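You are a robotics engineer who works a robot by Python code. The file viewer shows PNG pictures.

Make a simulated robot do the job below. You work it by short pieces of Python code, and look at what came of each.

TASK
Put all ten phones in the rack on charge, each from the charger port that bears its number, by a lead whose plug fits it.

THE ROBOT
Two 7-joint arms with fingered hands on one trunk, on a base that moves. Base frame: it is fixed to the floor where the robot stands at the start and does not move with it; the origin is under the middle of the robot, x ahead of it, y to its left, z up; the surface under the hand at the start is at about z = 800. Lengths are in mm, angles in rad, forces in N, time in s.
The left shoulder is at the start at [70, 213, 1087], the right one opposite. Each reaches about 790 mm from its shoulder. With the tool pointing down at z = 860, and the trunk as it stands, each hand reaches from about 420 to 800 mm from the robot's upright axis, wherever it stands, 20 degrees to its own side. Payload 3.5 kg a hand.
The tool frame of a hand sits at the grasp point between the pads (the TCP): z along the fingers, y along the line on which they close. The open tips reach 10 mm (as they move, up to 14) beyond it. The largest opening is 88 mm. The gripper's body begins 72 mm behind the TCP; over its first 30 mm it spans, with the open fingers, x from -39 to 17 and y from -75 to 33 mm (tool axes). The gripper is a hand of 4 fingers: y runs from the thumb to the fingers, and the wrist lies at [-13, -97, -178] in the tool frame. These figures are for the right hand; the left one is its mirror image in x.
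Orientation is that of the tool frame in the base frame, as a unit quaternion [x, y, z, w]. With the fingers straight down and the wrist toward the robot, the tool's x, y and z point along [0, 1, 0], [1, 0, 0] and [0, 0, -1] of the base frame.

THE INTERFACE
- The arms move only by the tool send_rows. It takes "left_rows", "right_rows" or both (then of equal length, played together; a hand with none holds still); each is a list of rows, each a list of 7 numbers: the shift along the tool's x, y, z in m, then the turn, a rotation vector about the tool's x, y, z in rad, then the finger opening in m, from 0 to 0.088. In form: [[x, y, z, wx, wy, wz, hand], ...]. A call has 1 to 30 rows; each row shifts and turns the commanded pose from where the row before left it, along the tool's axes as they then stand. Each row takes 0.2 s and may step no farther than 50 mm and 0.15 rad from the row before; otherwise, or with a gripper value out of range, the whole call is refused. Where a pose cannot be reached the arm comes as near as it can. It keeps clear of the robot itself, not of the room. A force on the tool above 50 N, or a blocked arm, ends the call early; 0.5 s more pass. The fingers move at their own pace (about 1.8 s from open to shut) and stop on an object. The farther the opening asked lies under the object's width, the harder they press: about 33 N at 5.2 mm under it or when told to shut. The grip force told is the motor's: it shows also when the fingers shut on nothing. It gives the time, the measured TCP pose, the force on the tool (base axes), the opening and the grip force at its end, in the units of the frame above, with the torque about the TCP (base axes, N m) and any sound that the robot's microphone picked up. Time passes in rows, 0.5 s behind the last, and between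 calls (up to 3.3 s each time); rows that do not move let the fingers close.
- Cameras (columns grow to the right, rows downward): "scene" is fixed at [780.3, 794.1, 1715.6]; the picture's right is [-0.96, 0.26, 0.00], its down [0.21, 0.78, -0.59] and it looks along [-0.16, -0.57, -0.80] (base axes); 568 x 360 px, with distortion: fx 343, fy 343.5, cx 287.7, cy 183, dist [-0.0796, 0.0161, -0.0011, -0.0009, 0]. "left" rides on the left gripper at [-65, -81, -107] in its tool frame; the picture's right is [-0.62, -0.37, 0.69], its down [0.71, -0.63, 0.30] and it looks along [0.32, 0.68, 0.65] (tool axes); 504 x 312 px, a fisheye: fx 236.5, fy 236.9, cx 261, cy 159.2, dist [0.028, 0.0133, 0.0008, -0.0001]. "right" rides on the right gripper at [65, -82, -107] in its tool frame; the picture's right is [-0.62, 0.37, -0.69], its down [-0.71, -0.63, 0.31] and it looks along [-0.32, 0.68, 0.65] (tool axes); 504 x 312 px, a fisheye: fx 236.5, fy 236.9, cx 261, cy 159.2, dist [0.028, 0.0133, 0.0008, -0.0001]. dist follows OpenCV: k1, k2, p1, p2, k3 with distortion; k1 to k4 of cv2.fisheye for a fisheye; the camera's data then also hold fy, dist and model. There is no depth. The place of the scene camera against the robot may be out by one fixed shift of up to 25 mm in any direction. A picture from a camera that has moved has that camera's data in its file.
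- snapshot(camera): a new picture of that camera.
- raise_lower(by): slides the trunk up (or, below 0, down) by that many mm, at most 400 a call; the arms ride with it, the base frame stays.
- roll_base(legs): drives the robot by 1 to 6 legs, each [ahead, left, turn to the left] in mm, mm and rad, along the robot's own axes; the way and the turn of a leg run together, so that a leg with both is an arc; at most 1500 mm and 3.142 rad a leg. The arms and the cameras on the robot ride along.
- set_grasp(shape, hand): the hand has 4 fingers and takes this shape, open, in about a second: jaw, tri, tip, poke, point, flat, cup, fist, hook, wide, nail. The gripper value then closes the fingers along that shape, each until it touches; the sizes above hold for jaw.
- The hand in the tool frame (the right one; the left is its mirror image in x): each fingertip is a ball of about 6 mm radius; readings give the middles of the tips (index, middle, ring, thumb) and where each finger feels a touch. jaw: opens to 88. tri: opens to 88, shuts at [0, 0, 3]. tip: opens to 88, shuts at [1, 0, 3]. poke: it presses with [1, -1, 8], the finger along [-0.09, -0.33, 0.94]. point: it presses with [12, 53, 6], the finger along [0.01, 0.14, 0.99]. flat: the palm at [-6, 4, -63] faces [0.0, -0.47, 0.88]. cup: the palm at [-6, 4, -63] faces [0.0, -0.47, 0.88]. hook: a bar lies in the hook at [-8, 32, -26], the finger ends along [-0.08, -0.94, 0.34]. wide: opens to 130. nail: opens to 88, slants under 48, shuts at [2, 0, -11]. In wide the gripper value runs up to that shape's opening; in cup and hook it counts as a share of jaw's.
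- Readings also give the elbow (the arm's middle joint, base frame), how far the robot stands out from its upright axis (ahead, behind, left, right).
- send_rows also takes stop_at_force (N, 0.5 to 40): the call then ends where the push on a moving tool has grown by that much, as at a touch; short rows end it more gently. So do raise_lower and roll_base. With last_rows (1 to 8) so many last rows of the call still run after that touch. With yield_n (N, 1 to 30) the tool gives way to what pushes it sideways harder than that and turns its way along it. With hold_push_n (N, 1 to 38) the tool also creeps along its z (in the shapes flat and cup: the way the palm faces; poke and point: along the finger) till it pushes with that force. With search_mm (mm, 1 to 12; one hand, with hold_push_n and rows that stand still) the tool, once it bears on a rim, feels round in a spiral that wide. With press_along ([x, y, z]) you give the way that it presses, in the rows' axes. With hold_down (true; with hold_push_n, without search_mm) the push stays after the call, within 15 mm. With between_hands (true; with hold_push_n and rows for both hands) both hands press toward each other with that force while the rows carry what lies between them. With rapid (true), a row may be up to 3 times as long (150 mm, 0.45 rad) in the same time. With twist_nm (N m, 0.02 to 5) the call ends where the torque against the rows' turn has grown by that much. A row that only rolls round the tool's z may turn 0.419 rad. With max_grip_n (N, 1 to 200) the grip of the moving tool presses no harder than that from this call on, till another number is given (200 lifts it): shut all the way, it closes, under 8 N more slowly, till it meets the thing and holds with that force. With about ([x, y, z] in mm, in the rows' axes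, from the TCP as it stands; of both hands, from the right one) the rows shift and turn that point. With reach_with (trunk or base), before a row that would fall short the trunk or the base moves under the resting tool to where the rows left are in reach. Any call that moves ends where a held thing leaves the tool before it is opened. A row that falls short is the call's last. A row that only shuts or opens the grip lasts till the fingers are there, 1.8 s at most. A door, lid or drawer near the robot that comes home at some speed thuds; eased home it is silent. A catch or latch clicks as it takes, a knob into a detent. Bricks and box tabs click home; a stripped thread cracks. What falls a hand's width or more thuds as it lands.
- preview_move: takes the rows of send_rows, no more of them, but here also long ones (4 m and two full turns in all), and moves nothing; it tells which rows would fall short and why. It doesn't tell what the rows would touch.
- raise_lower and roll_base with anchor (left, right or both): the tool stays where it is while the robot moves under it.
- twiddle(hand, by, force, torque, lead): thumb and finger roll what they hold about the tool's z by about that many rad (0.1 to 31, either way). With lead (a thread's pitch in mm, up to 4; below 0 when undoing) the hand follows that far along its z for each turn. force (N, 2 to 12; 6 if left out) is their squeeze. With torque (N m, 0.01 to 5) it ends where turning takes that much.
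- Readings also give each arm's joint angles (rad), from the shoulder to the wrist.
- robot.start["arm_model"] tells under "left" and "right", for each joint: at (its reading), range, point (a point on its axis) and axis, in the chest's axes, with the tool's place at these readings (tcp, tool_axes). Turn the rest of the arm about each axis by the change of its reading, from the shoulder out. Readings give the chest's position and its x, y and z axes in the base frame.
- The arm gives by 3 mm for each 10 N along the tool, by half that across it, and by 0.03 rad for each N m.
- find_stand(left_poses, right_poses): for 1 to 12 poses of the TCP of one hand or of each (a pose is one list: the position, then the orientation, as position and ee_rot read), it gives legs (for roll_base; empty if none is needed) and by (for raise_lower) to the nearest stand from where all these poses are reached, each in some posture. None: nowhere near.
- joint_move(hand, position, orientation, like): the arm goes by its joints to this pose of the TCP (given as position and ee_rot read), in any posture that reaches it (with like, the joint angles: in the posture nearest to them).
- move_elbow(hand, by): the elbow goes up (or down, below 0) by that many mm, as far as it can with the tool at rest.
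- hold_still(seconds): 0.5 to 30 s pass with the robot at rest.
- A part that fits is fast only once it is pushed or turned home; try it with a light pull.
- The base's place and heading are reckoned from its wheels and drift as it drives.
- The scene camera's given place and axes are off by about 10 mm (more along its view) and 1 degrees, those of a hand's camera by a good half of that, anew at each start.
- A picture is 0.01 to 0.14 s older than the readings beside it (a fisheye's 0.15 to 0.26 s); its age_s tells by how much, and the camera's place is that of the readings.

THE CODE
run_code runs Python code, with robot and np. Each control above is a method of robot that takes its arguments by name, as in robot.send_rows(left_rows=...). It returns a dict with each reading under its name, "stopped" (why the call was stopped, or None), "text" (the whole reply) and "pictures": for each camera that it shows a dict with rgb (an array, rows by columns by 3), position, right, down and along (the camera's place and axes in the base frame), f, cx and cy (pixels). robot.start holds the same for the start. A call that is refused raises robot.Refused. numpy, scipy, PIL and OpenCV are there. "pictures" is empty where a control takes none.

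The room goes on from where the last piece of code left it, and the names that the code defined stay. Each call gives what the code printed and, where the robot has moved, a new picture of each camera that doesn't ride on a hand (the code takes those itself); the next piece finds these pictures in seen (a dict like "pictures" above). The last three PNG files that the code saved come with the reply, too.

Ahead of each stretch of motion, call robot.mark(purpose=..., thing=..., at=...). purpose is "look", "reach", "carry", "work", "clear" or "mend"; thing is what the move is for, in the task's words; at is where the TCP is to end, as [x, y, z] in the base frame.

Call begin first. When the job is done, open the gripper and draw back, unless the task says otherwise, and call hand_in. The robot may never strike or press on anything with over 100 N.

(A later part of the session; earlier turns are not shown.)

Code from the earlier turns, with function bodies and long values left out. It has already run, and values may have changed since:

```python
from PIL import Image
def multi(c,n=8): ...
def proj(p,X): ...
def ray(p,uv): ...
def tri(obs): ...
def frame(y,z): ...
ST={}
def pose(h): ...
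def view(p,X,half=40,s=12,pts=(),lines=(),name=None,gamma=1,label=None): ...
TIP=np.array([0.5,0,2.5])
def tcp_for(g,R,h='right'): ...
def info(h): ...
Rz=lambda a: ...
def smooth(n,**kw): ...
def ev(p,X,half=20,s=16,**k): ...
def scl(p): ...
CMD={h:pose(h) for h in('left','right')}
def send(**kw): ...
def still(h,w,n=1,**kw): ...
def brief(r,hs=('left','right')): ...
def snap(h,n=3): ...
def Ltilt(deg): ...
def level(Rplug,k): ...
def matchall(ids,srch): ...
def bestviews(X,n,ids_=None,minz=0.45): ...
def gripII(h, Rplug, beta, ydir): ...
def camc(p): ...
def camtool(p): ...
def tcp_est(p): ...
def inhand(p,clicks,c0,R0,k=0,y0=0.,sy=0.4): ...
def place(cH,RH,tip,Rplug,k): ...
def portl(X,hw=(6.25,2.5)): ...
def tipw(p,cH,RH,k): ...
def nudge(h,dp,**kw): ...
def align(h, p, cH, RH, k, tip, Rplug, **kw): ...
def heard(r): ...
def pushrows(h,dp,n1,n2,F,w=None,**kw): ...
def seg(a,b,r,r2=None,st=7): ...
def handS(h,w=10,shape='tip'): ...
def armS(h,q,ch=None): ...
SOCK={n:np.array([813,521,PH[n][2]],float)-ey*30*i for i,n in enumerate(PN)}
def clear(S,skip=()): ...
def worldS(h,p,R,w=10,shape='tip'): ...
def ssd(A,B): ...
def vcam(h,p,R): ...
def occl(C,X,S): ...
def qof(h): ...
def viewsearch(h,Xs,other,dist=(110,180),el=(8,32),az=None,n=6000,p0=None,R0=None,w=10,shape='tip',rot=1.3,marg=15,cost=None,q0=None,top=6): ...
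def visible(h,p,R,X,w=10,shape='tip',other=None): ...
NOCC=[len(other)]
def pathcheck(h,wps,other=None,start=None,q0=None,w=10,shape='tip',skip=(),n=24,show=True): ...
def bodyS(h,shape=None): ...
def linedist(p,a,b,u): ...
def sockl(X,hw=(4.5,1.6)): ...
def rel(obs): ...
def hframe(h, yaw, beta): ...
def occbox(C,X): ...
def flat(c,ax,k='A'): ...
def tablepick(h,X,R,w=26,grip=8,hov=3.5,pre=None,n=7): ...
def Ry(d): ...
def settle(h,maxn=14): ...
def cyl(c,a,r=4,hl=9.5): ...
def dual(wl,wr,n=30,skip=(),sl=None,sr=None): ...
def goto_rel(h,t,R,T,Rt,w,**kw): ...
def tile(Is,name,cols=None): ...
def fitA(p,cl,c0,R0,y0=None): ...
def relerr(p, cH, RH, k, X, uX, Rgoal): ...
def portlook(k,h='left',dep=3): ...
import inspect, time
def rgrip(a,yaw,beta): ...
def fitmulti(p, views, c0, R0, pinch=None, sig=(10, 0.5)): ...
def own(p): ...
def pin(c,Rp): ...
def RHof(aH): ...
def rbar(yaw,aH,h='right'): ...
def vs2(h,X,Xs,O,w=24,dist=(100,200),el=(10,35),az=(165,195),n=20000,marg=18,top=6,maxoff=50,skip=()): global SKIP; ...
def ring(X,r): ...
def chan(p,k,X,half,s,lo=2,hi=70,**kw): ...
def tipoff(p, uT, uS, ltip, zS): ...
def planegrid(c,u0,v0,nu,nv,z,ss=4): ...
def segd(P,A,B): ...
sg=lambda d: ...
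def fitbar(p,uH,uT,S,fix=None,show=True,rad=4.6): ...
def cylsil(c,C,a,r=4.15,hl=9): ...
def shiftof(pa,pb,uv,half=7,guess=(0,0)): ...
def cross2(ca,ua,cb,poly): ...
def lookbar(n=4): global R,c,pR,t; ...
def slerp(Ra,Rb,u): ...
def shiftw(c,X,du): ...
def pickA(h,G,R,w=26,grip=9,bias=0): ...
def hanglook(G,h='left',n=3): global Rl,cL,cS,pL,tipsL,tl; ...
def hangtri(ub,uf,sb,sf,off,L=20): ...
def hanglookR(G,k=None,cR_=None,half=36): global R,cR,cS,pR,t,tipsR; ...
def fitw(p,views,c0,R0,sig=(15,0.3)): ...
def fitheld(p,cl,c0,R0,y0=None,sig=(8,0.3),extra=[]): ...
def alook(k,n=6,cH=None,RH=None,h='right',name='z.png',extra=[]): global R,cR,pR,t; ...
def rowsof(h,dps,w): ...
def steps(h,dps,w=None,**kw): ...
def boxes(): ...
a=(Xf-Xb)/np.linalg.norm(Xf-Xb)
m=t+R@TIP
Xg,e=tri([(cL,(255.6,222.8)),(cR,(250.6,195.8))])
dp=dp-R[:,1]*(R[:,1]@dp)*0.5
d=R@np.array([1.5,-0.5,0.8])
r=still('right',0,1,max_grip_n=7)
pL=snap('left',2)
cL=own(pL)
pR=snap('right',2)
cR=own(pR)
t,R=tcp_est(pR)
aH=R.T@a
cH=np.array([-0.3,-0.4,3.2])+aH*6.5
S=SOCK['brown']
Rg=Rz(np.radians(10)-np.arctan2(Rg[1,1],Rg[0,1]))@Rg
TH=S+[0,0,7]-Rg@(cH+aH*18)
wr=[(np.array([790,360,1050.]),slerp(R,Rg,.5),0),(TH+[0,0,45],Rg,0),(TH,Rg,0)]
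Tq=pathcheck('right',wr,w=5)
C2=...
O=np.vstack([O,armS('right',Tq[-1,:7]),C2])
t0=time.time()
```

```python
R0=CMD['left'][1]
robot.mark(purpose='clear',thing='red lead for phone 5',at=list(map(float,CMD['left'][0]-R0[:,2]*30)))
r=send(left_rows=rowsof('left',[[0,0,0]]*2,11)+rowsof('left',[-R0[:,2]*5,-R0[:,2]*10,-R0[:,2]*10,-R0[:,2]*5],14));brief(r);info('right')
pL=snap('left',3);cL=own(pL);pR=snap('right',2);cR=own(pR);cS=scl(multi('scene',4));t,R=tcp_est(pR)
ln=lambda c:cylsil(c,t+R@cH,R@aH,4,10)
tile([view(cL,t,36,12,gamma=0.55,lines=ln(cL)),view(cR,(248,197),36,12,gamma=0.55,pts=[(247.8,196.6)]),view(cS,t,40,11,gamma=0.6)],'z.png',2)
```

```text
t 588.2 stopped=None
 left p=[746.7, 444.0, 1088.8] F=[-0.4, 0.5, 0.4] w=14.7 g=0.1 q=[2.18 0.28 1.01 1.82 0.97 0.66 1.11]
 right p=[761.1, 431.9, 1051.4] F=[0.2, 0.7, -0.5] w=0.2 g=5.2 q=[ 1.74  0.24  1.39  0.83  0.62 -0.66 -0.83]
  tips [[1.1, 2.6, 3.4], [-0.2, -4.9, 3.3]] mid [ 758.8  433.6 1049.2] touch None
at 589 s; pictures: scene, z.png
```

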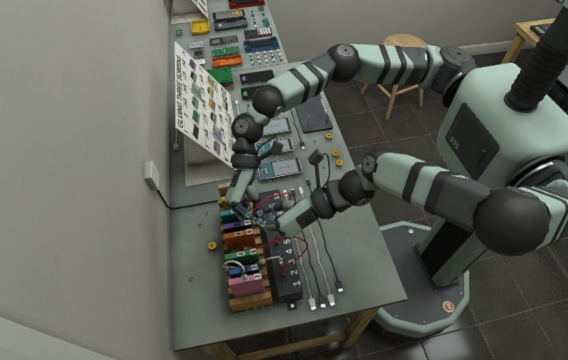

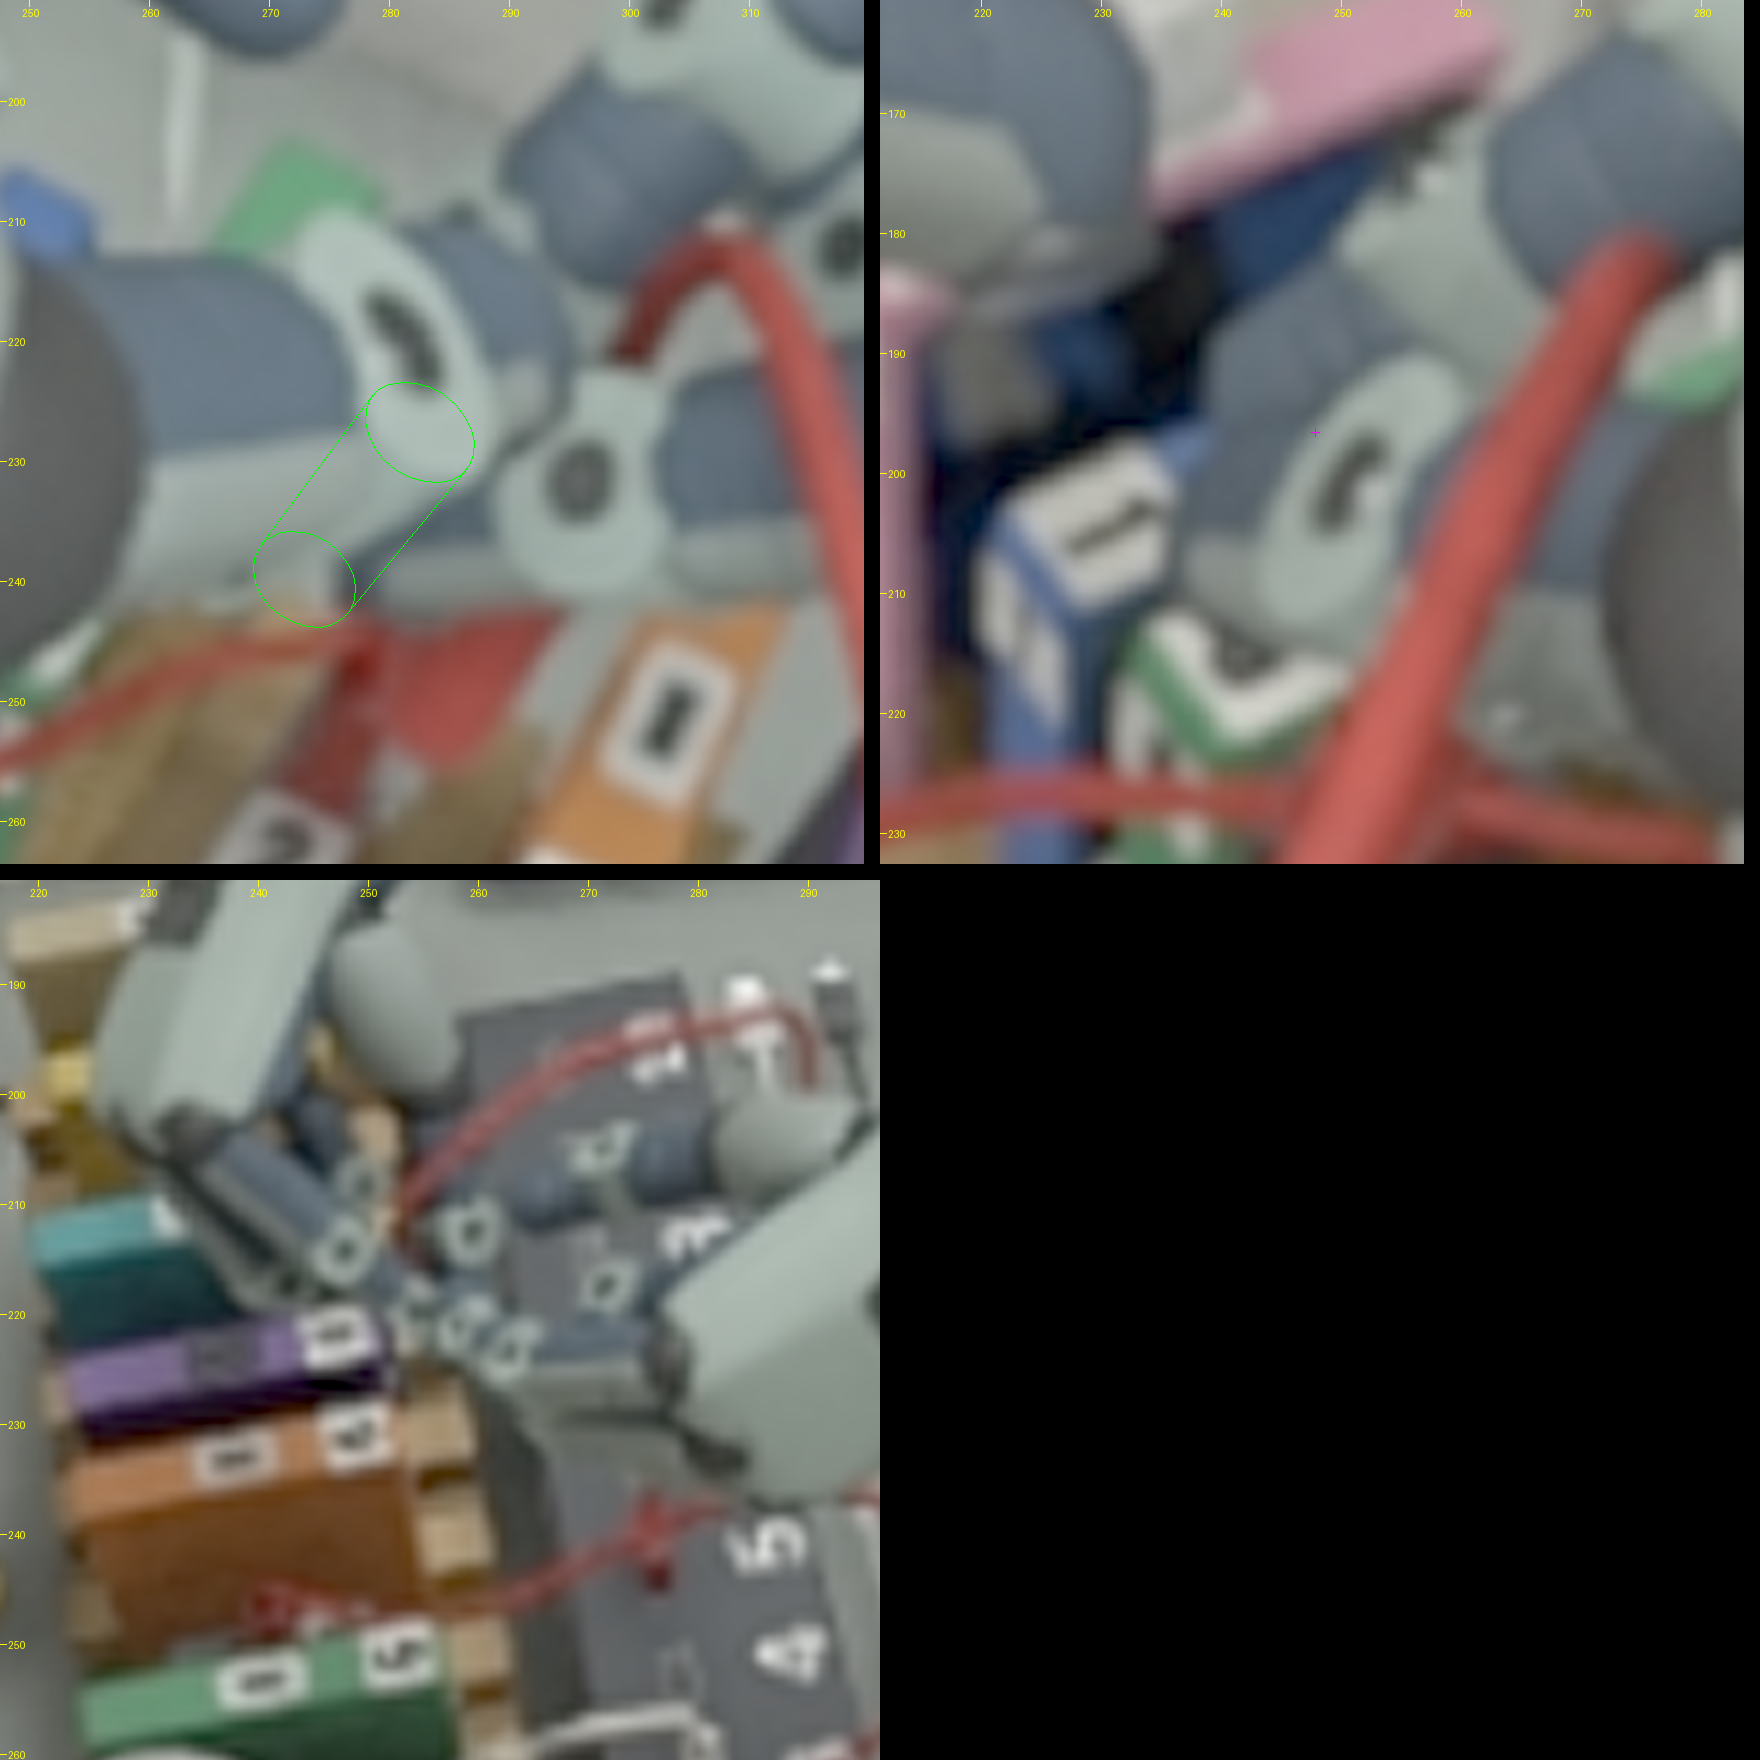

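```python
tl,Rl=tcp_est(pL)
r_=ray(cL,(285.3,250.3))
for dist in (185,195,205,215): X=cL['position']+r_*dist;print(dist,X.round(),(R.T@(X-t)).round(),'px',8*236/dist,proj(cR,X).round())
Xh,e=tri([(cL,(306,212.5)),(cR,(275,183))]);print('hook',Xh,e)
UP=np.array([-10,0,50.]);Xf=cL['position']+r_*205+UP
RLg=Rz(np.radians(-18))@Ltilt(78);preL=Xf+[0,0,4]-RLg[:,2]*45
wr=[(CMD['right'][0]+UP,CMD['right'][1],0)]
wl=[(CMD['left'][0]+[-5,40,25],slerp(CMD['left'][1],RLg,.3),20),(preL,RLg,22)]
T=dual(wl,wr);print(preL,ssd(worldS('left',tcp_for(Xf+[0,0,4],RLg,'left'),RLg,22),worldS('right',*wr[0][:2],-4)))
```

```text
185 [ 743.  422. 1049.] [ -0. -20.   2.] px 10.205405405405406 [236. 221.]
195 [ 749.  422. 1041.] [ -8. -15.   6.] px 9.682051282051281 [242. 224.]
205 [ 754.  422. 1033.] [-16. -11.  11.] px 9.209756097560975 [248. 227.]
215 [ 760.  422. 1024.] [-23.  -7.  15.] px 8.78139534883721 [253. 229.]
hook [ 767.74   420.335 1071.287] [array([-0. ,  0.1]), array([ 0.1, -0.1])]
mutual 13 at 30; dist [46. 54. 64. 76. 68. 60. 53. 47. 41. 38. 36.]
  left clear 79.3 ('Ppink', 1.0) ikerr 0.0 margin 0.50 [ 1.66  0.55  1.08  0.99 -0.41 -0.81  0.14]
  right clear 75.3 ('green', 0.0) ikerr 0.0 margin 0.63 [ 1.83  0.25  1.4   0.86  0.69 -0.68 -0.79]
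[ 759.507  463.388 1095.892] 5.982911886149079
at 589 s; pictures: none, as the robot has not moved
```

```python
Xf=cL['position']+r_*210+UP;preL=Xf+[0,0,3]-RLg[:,2]*48;wl[-1]=(preL,RLg,22)
robot.mark(purpose='mend',thing='barrel plug of the red lead for phone 5',at=list(map(float,preL)))
pL0,cL0=pL,cL
r=smooth(12,left=wl,right=wr,max_grip_n=5)
pL=snap('left',3);cL=own(pL);pR=snap('right',2);cR=own(pR);cS=scl(multi('scene',4));t,R=tcp_est(pR);tl,Rl=tcp_est(pL)
tile([view(cL,Xf+[0,0,15],40,11,gamma=0.55,pts=[Xf]),view(cR,(250,210),40,11,gamma=0.55,pts=[Xf]),ev(cS,Xf,22,20,pts=[Xf])],'z.png',2)
```

```text
t 592.7 stopped=None
 left p=[764.5, 466.1, 1090.5] F=[-0.1, 0.3, 0.0] w=21.4 g=0.0 q=[ 1.66  0.54  1.06  0.96 -0.44 -0.82  0.16]
 right p=[750.4, 431.7, 1101.8] F=[-0.2, -0.2, 0.1] w=0.2 g=3.2 q=[ 1.84  0.26  1.4   0.89  0.68 -0.68 -0.78]
  err left [ 1.3 -0.  -0.8] [ 0.1 -0.1  0.1]
  err right [-2.2  2.9  1.3] [-0.2  0.1  0.5]
at 593 s; pictures: scene, z.png
```

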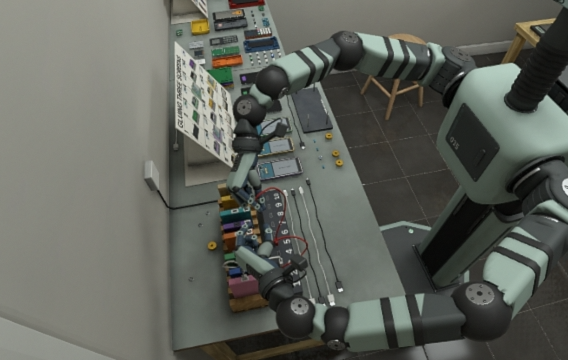

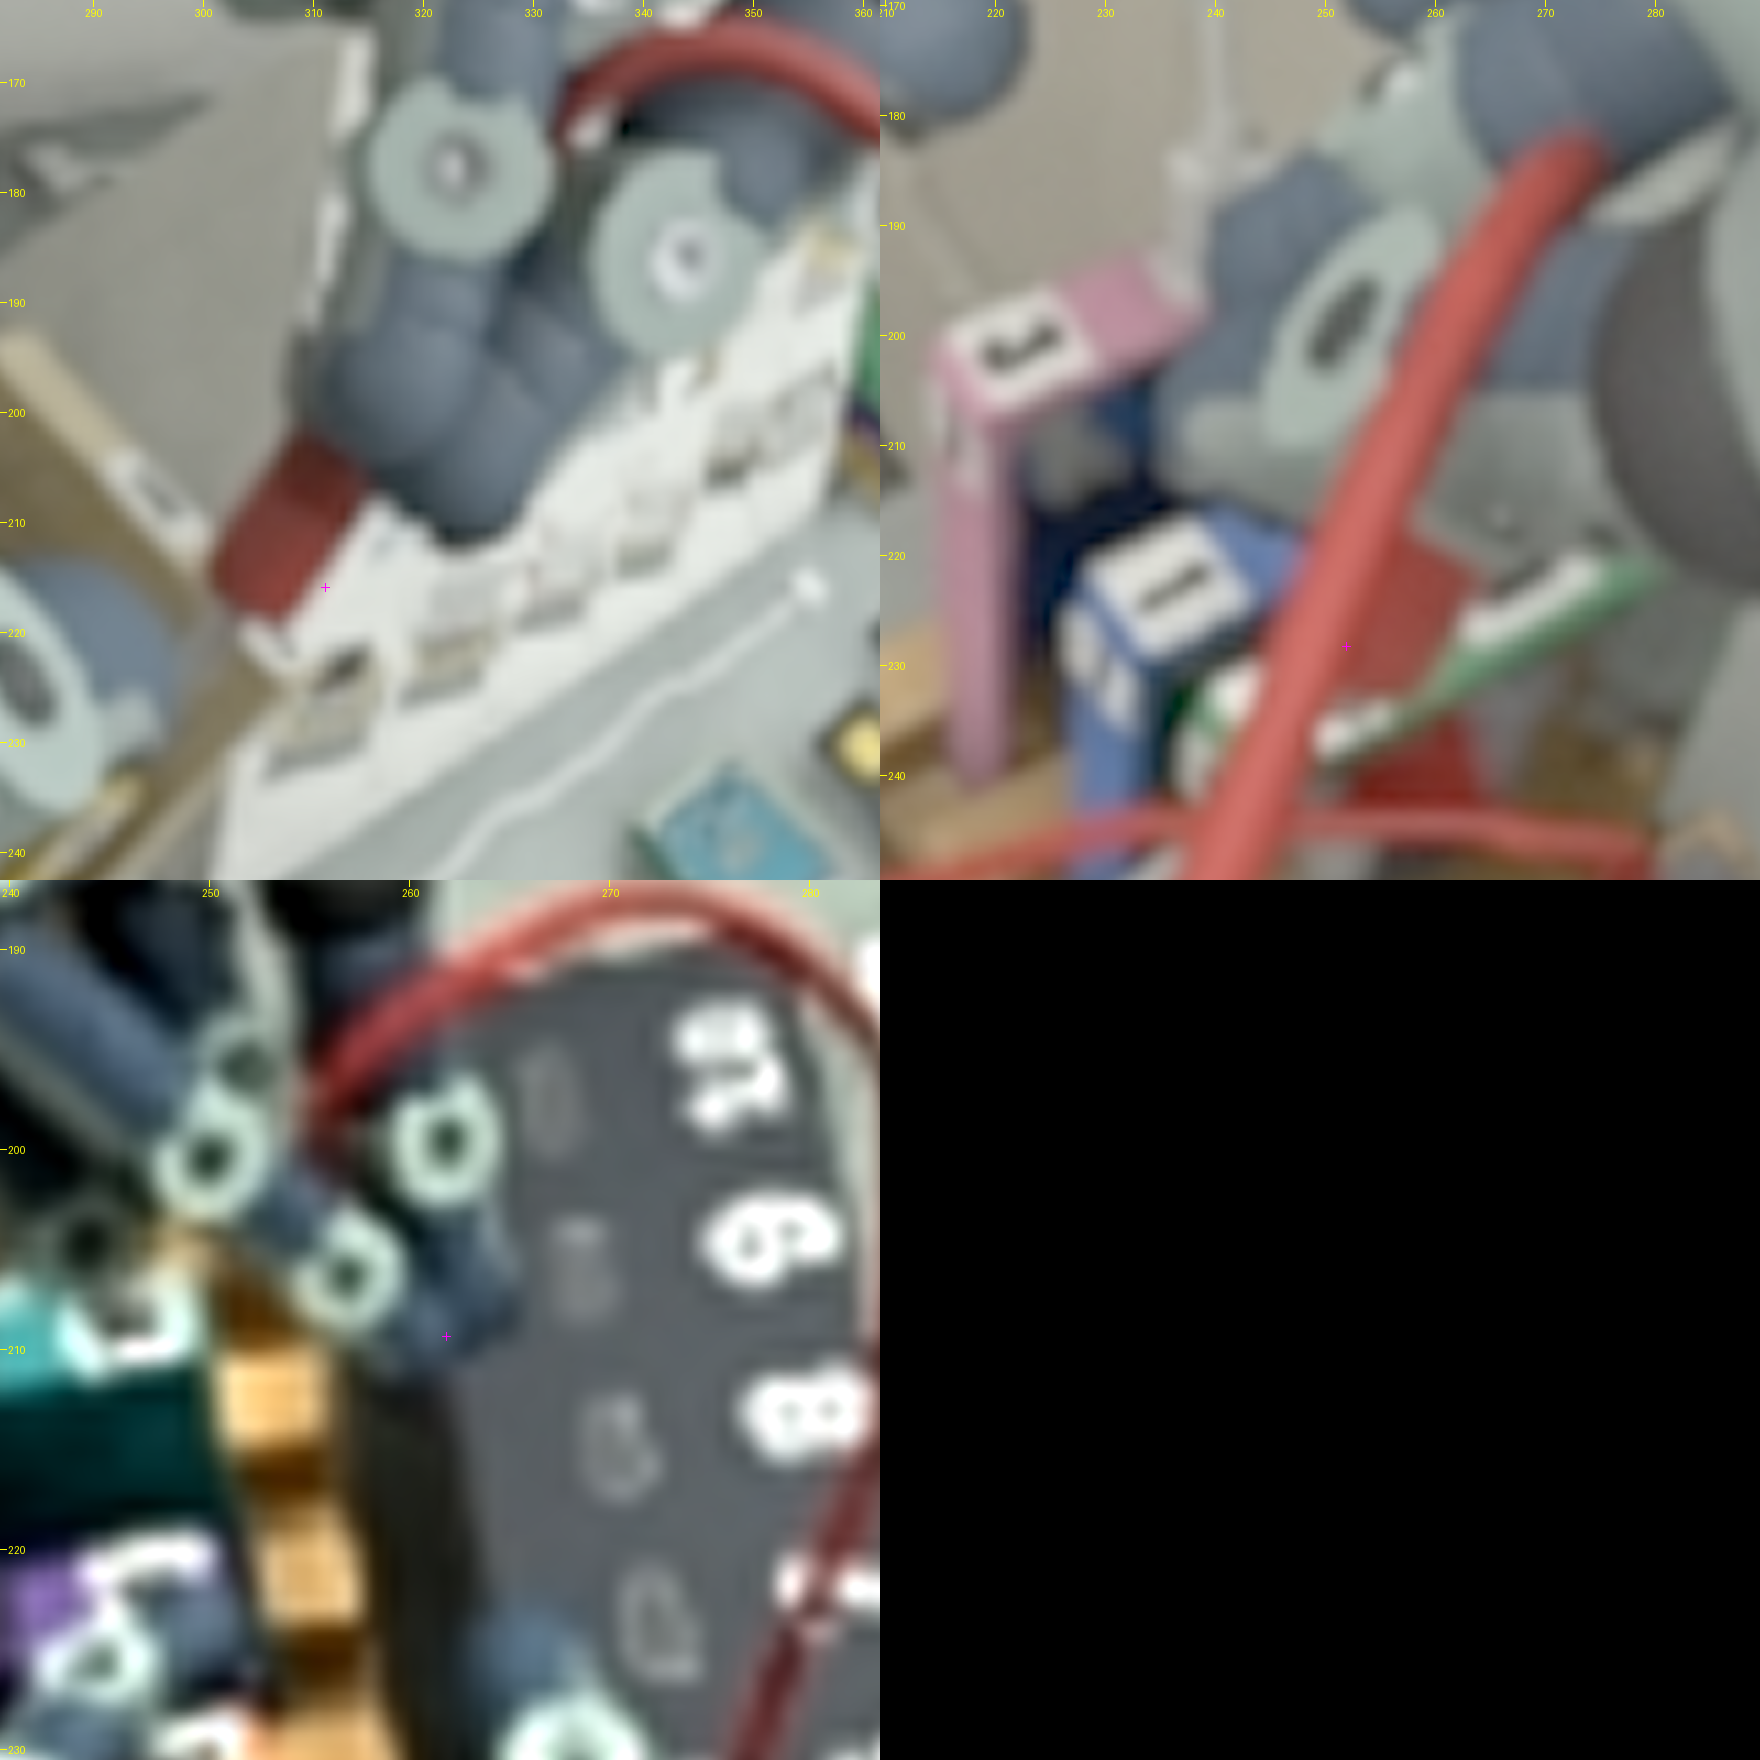

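```python
Xf,e=tri([(cL,(304.7,215.3)),(cR,(254.6,227.8))]);print(Xf,e)
Xh,e=tri([(cL,(336,170)),(cR,(274,183))]);print(Xh,e)
d,Xm=cross2(cL,(312.3,204),cR,[(254.6,227.8),(262,211)]);print(d,Xm)
a=(Xf-Xh)/np.linalg.norm(Xf-Xh);a2=(Xf-Xm)/np.linalg.norm(Xf-Xm);print(a,a2,np.linalg.norm(Xf-Xh))
a=(a+a2)/np.linalg.norm(a+a2);G=Xf-a*4.5
y=RLg[:,1]-a*(a@RLg[:,1]);RL2=frame(y,RLg[:,2]-y*(y@RLg[:,2])/(y@y));T=tcp_for(G,RL2,'left');print(np.degrees(np.arccos(RL2[:,2]@a)),ssd(worldS('left',T,RL2,20),worldS('right',t,R,-4)))
r=goto_rel('left',tl,Rl,T,RL2,20,nmin=6,tail=1,quiet=True)
def lookLR(G,h='left',half=28):
    global pL,cL,pR,cR,t,R,tl,Rl,m
    pL=snap('left',3);cL=own(pL);pR=snap('right',3);cR=own(pR);t,R=tcp_est(pR);tl,Rl=tcp_est(pL)
    tt,RR=(tl,Rl) if h=='left' else (t,R);m=tt+RR@(TIP*[-1 if h=='left' else 1,1,1]);w=ST[h+'_width']/2+6
    pts=[m,m+RR[:,1]*w,m-RR[:,1]*w];s=int(450/half)
    tile([view(cL,G,half,s,gamma=0.55,pts=pts),view(cR,G,half,s,gamma=0.55,pts=pts)],'z.png',2);print('mid',m.round(1),proj(cL,m).round(1),proj(cR,m).round(1))
lookLR(G)
```

```text
[ 750.867  422.882 1074.607] [array([0.2, 0.5]), array([ 0.5, -0.4])]
[ 755.925  421.153 1121.325] [array([-0.3, -1. ]), array([-1.,  1.])]
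0.0 [ 752.574  422.712 1087.131]
[-0.108  0.037 -0.994] [-0.135  0.013 -0.991] 47.023147320182915
77.03369204452329 7.729375656093673
mid [ 750.3  423.7 1078.9] [275.2 202.6] [254.  223.8]
at 595 s; pictures: scene, z.png
```

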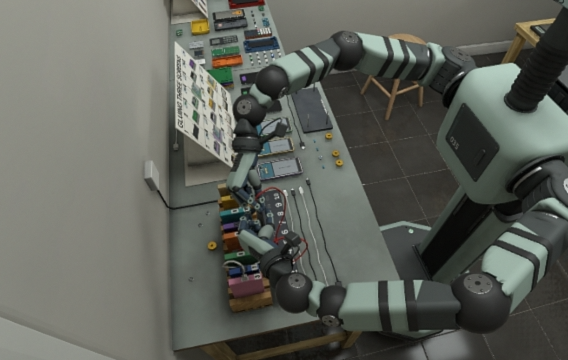

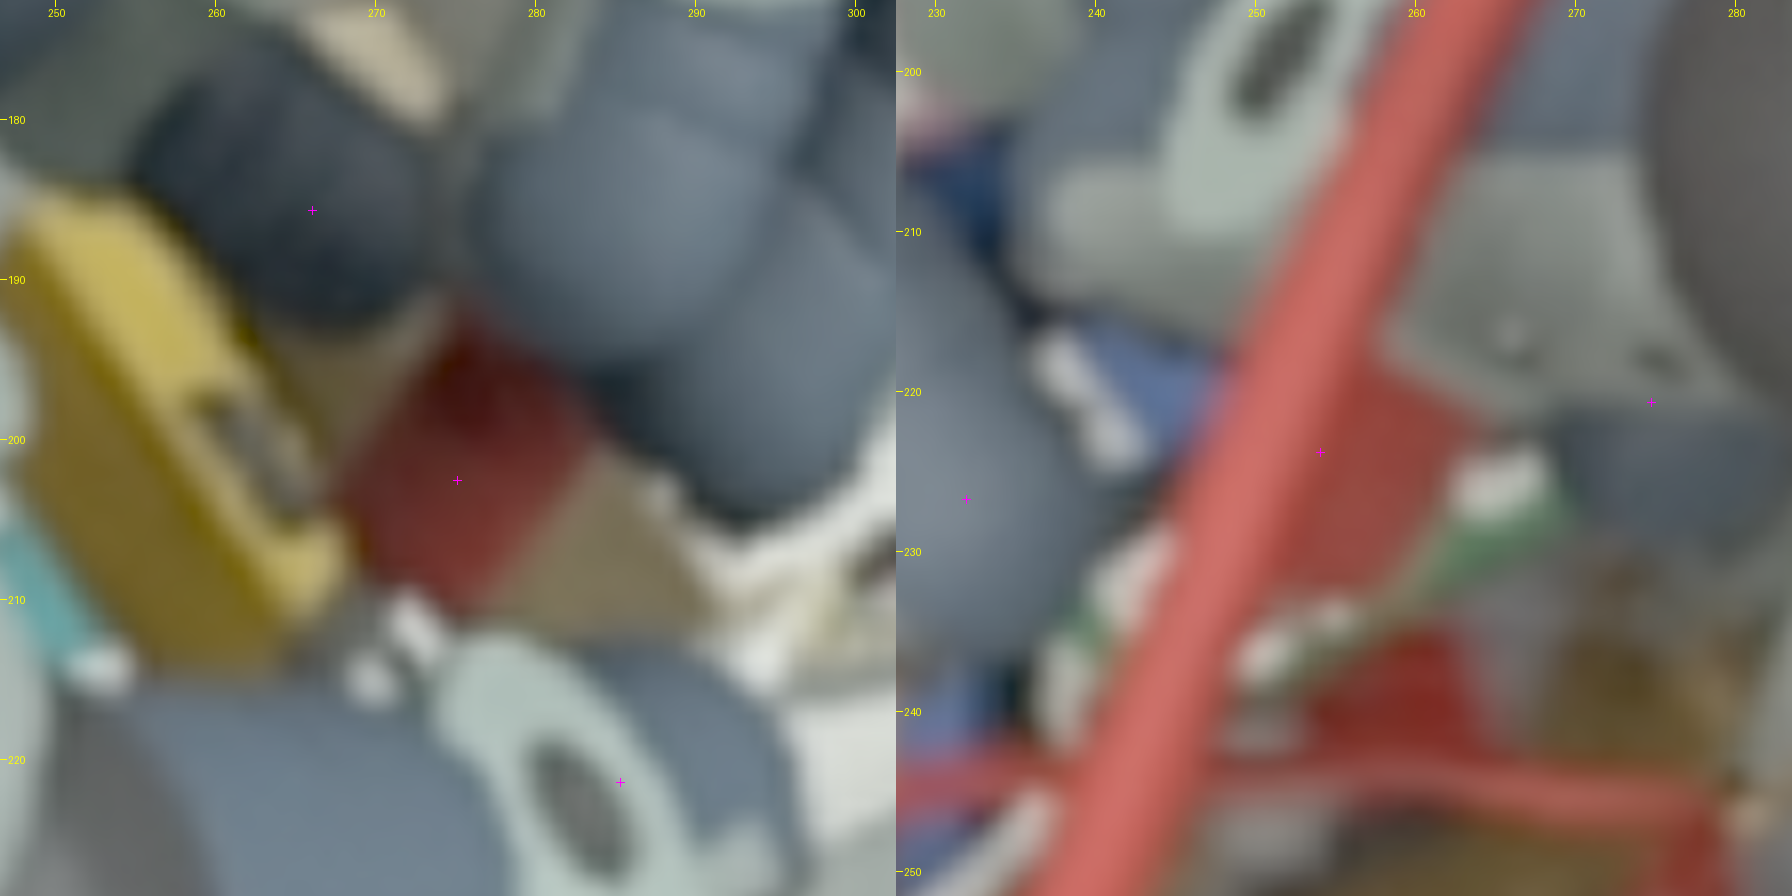

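```python
import inspect, time
print(Xf,a)
lookLR(Xf,'left',28)
print(ST['left_width'],ST['left_fingertips'],ST['right_fingertips'])
```

```text
[ 750.867  422.882 1074.607] [-0.121  0.025 -0.992]
mid [ 750.3  423.7 1078.9] [275.2 202.6] [254.  223.8]
19.9 [[-0.2, 15.9, 2.2], [6.9, -3.6, -39.9], [20.7, -6.5, -46.8], [-0.1, -16.2, 2.8]] [[2.2, 2.4, 3.4], [-6.8, -2.9, -45.1], [-20.6, -4.7, -51.0], [-2.0, -5.4, 3.7]]
at 595 s; pictures: z.png
```

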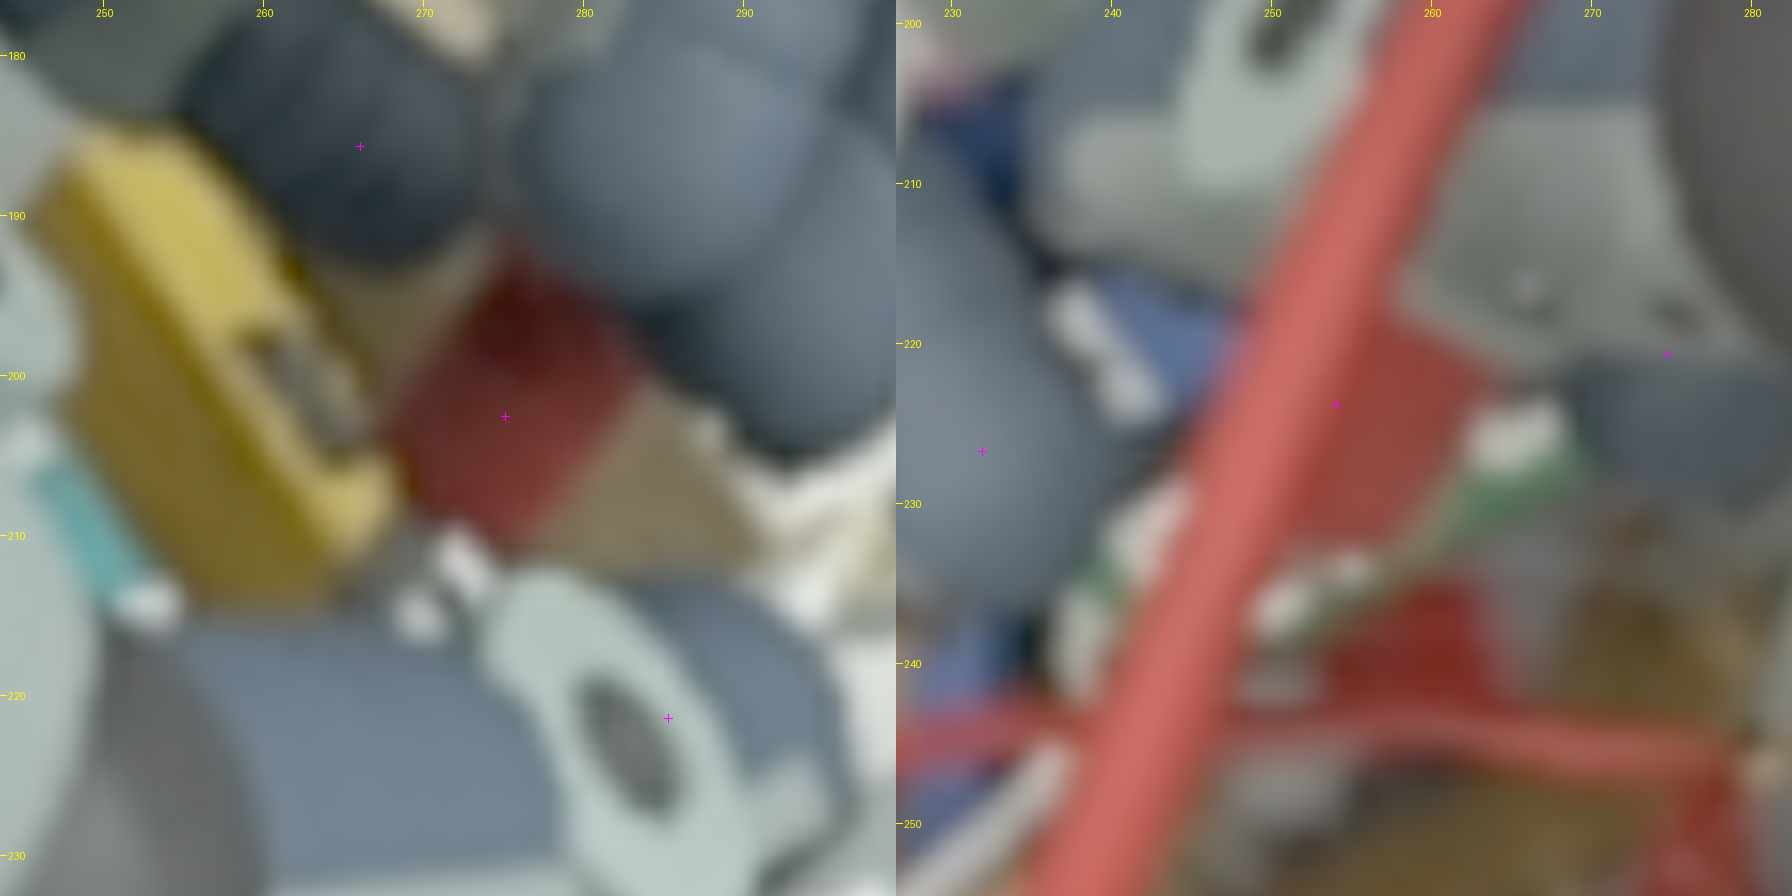

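```python
cS=scl(multi('scene',4))
Image.fromarray(np.asarray(cS['rgb']).clip(0,255).astype(np.uint8)).resize((1704,1080),Image.BICUBIC).save('s.png')
tile([Image.fromarray(np.asarray(pL['rgb']).clip(0,255).astype(np.uint8)).resize((1512,936),Image.BICUBIC),Image.fromarray(np.asarray(pR['rgb']).clip(0,255).astype(np.uint8)).resize((1512,936),Image.BICUBIC)],'h.png',1)
print(pose('left'),pose('right'))
```

```text
(array([ 751.2,  425.9, 1079.6]), array([[-0.033,  0.93 , -0.365],
       [ 0.238, -0.347, -0.907],
       [-0.971, -0.117, -0.209]])) (array([ 750.5,  431.4, 1101.9]), array([[-0.392,  0.86 , -0.326],
       [ 0.634,  0.51 ,  0.581],
       [ 0.666,  0.021, -0.745]]))
at 595 s; pictures: s.png, h.png
```

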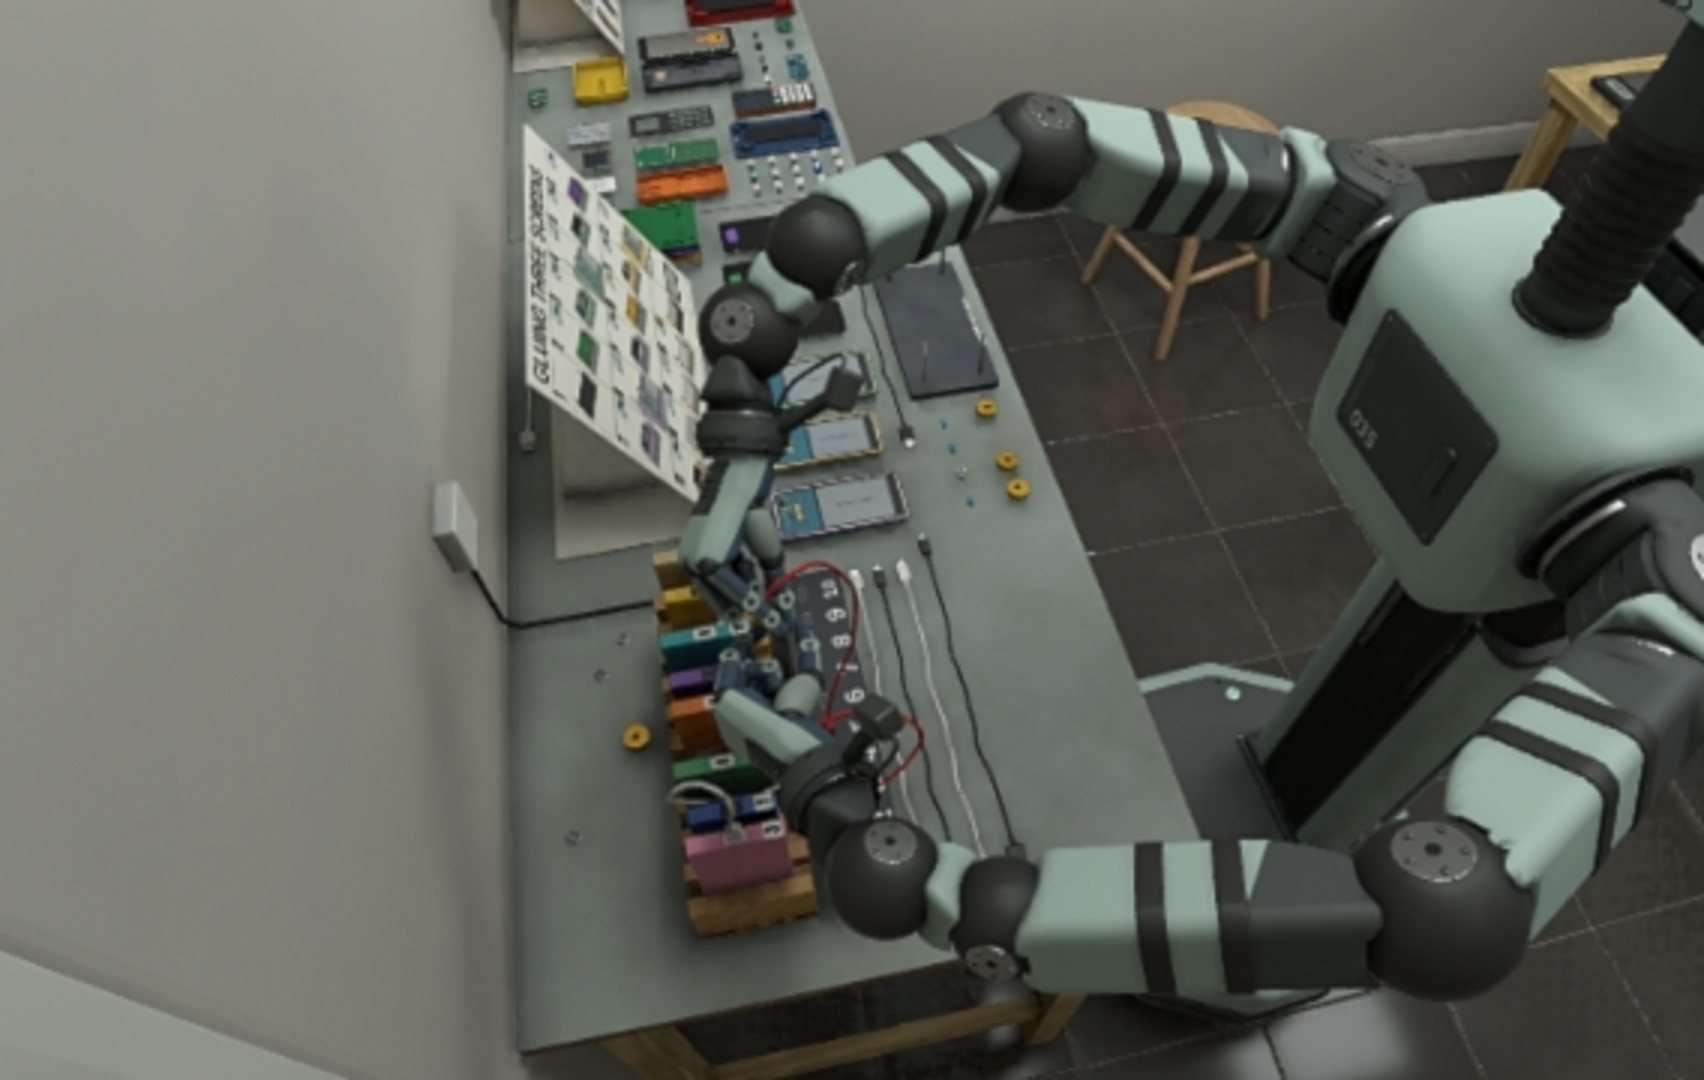

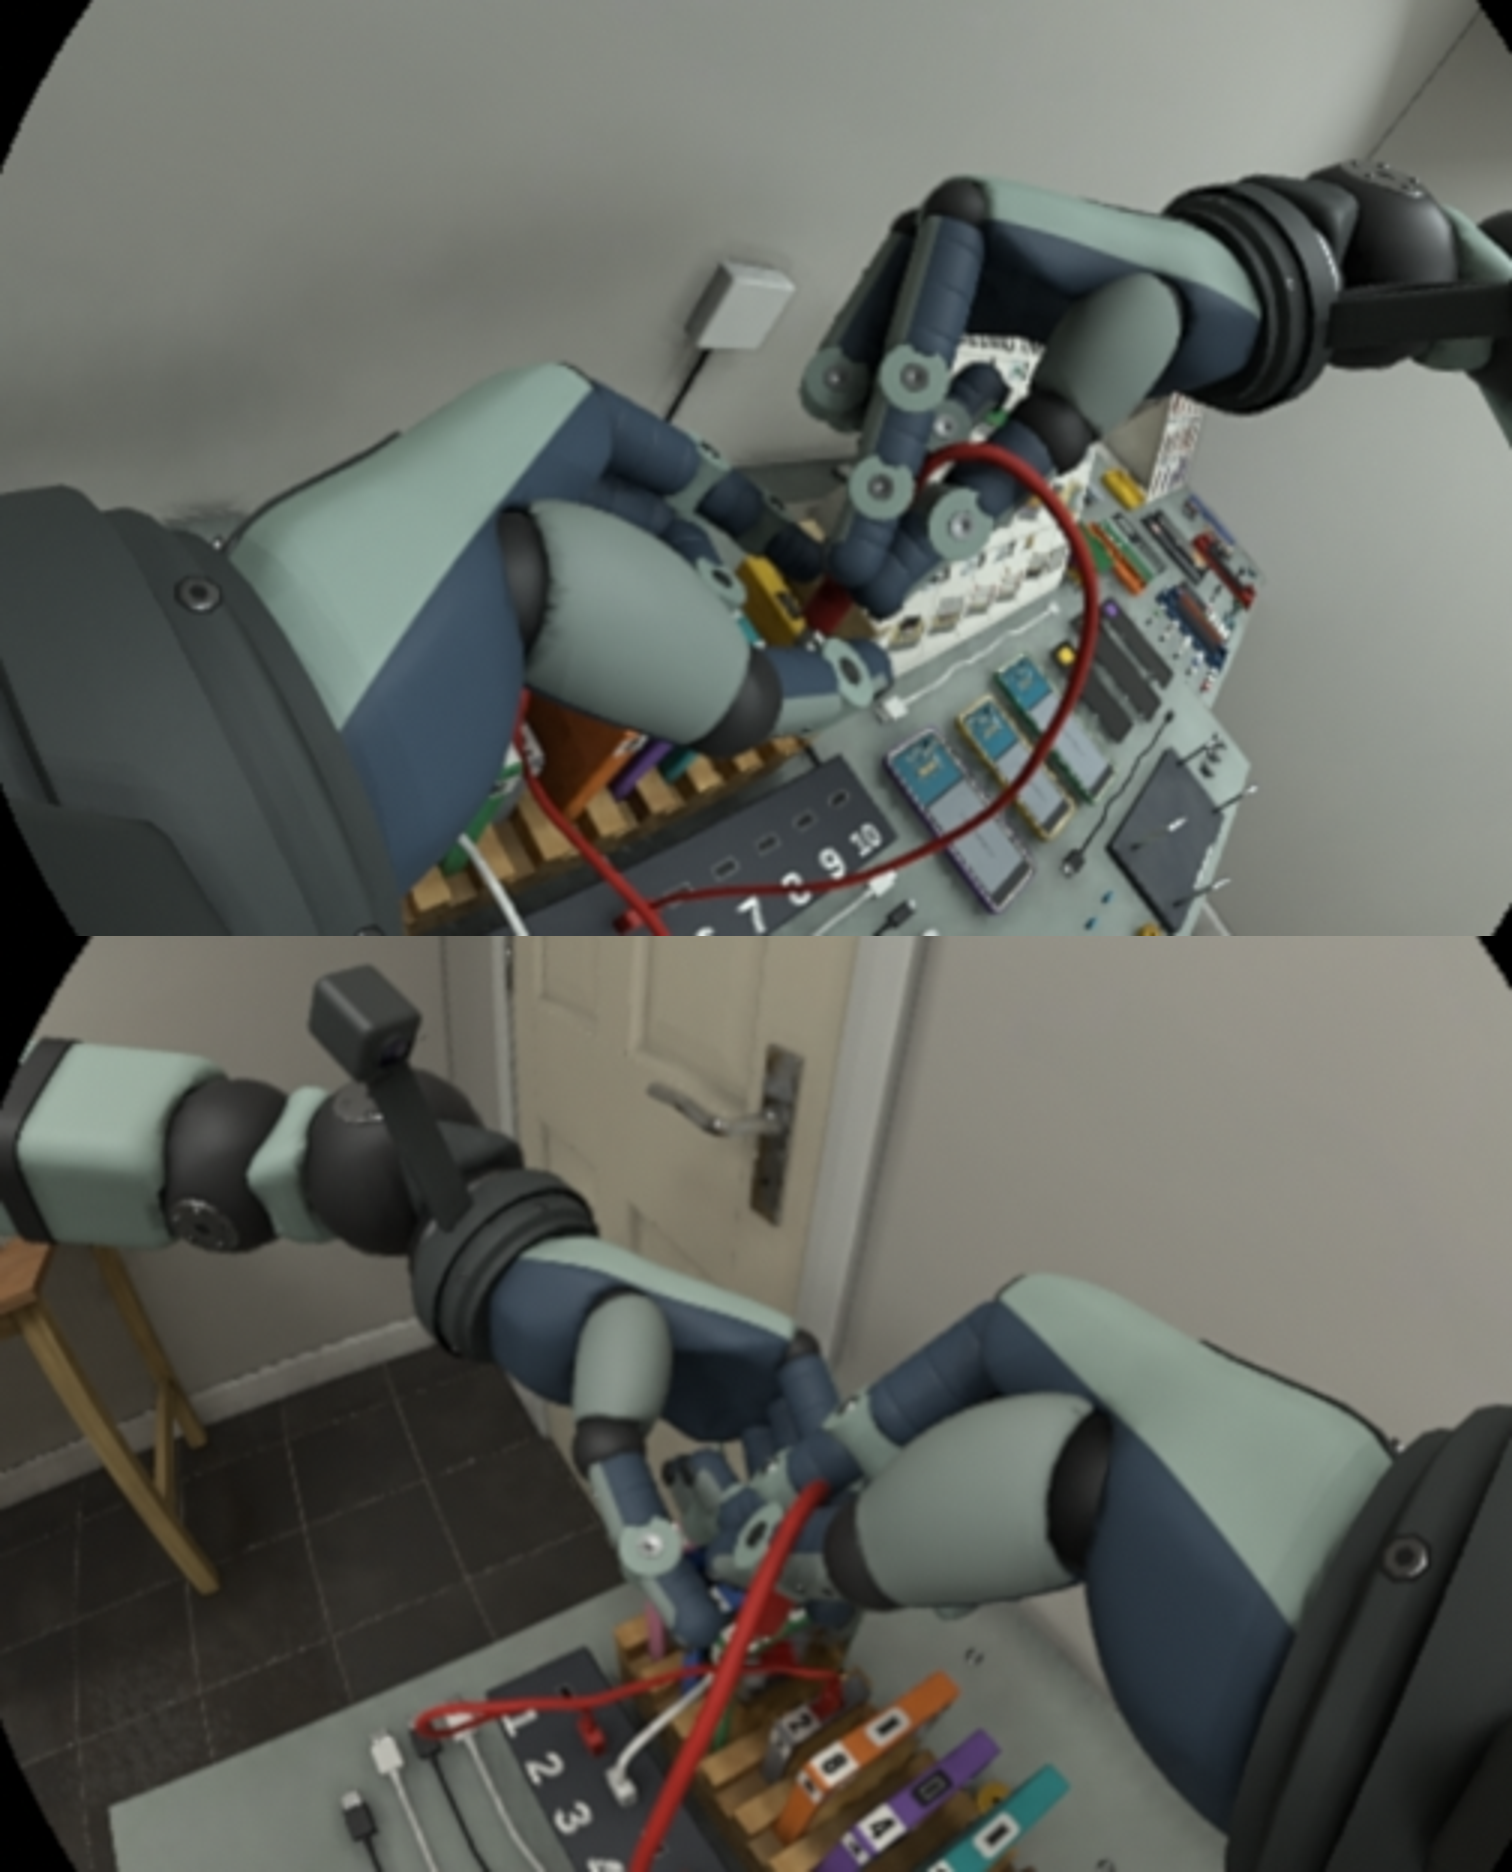

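```python
import linecache
t,R=tcp_est(pR);tl,Rl=tcp_est(pL)
polyR=np.array([(835,1480-936),(805,1515-936),(760,1610-936),(700,1740-936),(645,1870-936)])/3-0.33
polyS=np.array([(750,605),(770,590),(790,573),(812,564),(835,568),(850,585),(858,620),(845,670),(828,720)])/3-0.33
for u in [(925,468),(950,455),(980,450),(1020,465),(1060,503),(1092,590),(1070,710),(1000,810),(900,862),(780,888)]:
    u=np.array(u)/3-0.33
    d1,X1=cross2(cL,u,cR,polyR);d2,X2=cross2(cL,u,cS,polyS)
    print(u.round(),round(d1,1),X1.round(),(R.T@(X1-t)).round(),'|',round(d2,1),X2.round())
Xb=Xf-20*a;SLx=worldS('left',tl,Rl,7)
for be in (15,0,-7,-13,-20):
    s=''
    for yw in (-45,-15,0,15,30,45):
        Rb=hframe('right',yw,be);s+=' %d: %.1f'%(yw,clear(worldS('right',tcp_for(SOCK['brown']+[0,0,17+5],Rb),Rb,7),('brown',))[0])
    s+=' | L '
    for yw in (-60,-45,-15,0,15,30,45,60,75):
        Rr=rgrip(a,yw,be);s+=' %d: %.1f'%(yw,ssd(worldS('right',tcp_for(Xb+a*3.5,Rr),Rr,12),SLx))
    print(be,s)
```

```text
[308. 156.] 0.0 [ 756.  421. 1118.] [  2.  -1. -20.] | 0.0 [ 758.  413. 1114.]
[316. 151.] 0.1 [ 754.  419. 1123.] [  4.  -3. -24.] | 0.1 [ 755.  416. 1121.]
[326. 150.] 0.0 [ 751.  416. 1127.] [  7.  -7. -28.] | 0.0 [ 751.  417. 1128.]
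[340. 155.] 0.4 [ 744.  413. 1130.] [ 10. -15. -30.] | 0.0 [ 743.  414. 1131.]
[353. 167.] 0.1 [ 734.  407. 1129.] [  9. -27. -29.] | 0.1 [ 733.  409. 1130.]
[364. 196.] 0.4 [ 716.  397. 1118.] [  3. -46. -21.] | 0.0 [ 717.  402. 1120.]
[356. 236.] 0.4 [ 698.  389. 1091.] [-14. -67.   0.] | 0.0 [ 700.  403. 1098.]
[333. 270.] 7.5 [ 692.  393. 1060.] [-29. -71.  28.] | 0.4 [ 696.  434. 1091.]
[300. 287.] 5.9 [ 694.  399. 1025.] [-50. -67.  56.] | 0.0 [681. 349. 972.]
[260. 296.] 0.1 [702. 406. 979.] [-79. -58.  92.] | 0.1 [  228. -4022. -5350.]
15  -45: -3.5 -15: 4.0 0: 5.7 15: 0.6 30: -4.0 45: -6.3 | L  -60: -0.6 -45: -0.8 -15: -20.7 0: -3.4 15: -3.4 30: -2.1 45: -0.0 60: 2.5 75: 5.0
0  -45: 0.9 -15: 10.2 0: 12.4 15: 6.5 30: 1.5 45: -2.3 | L  -60: -0.7 -45: -1.0 -15: -2.1 0: -3.3 15: -3.3 30: -1.9 45: 0.2 60: 2.6 75: 5.2
-7  -45: 2.8 -15: 13.0 0: 15.3 15: 9.4 30: 4.0 45: -0.3 | L  -60: -0.7 -45: -1.0 -15: -2.1 0: -3.3 15: -3.2 30: -1.9 45: 0.3 60: 2.7 75: 5.3
-13  -45: 4.4 -15: 15.3 0: 17.4 15: 11.8 30: 6.1 45: 1.4 | L  -60: -0.7 -45: -1.1 -15: -2.1 0: -3.2 15: -3.1 30: -1.8 45: 0.3 60: 2.8 75: 5.3
-20  -45: 6.3 -15: 14.9 0: 17.0 15: 14.0 30: 8.6 45: 3.3 | L  -60: -0.7 -45: -1.1 -15: -2.0 0: -3.2 15: -3.1 30: -1.7 45: 0.4 60: 2.9 75: 5.3
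at 595 s; pictures: none, as the robot has not moved
```

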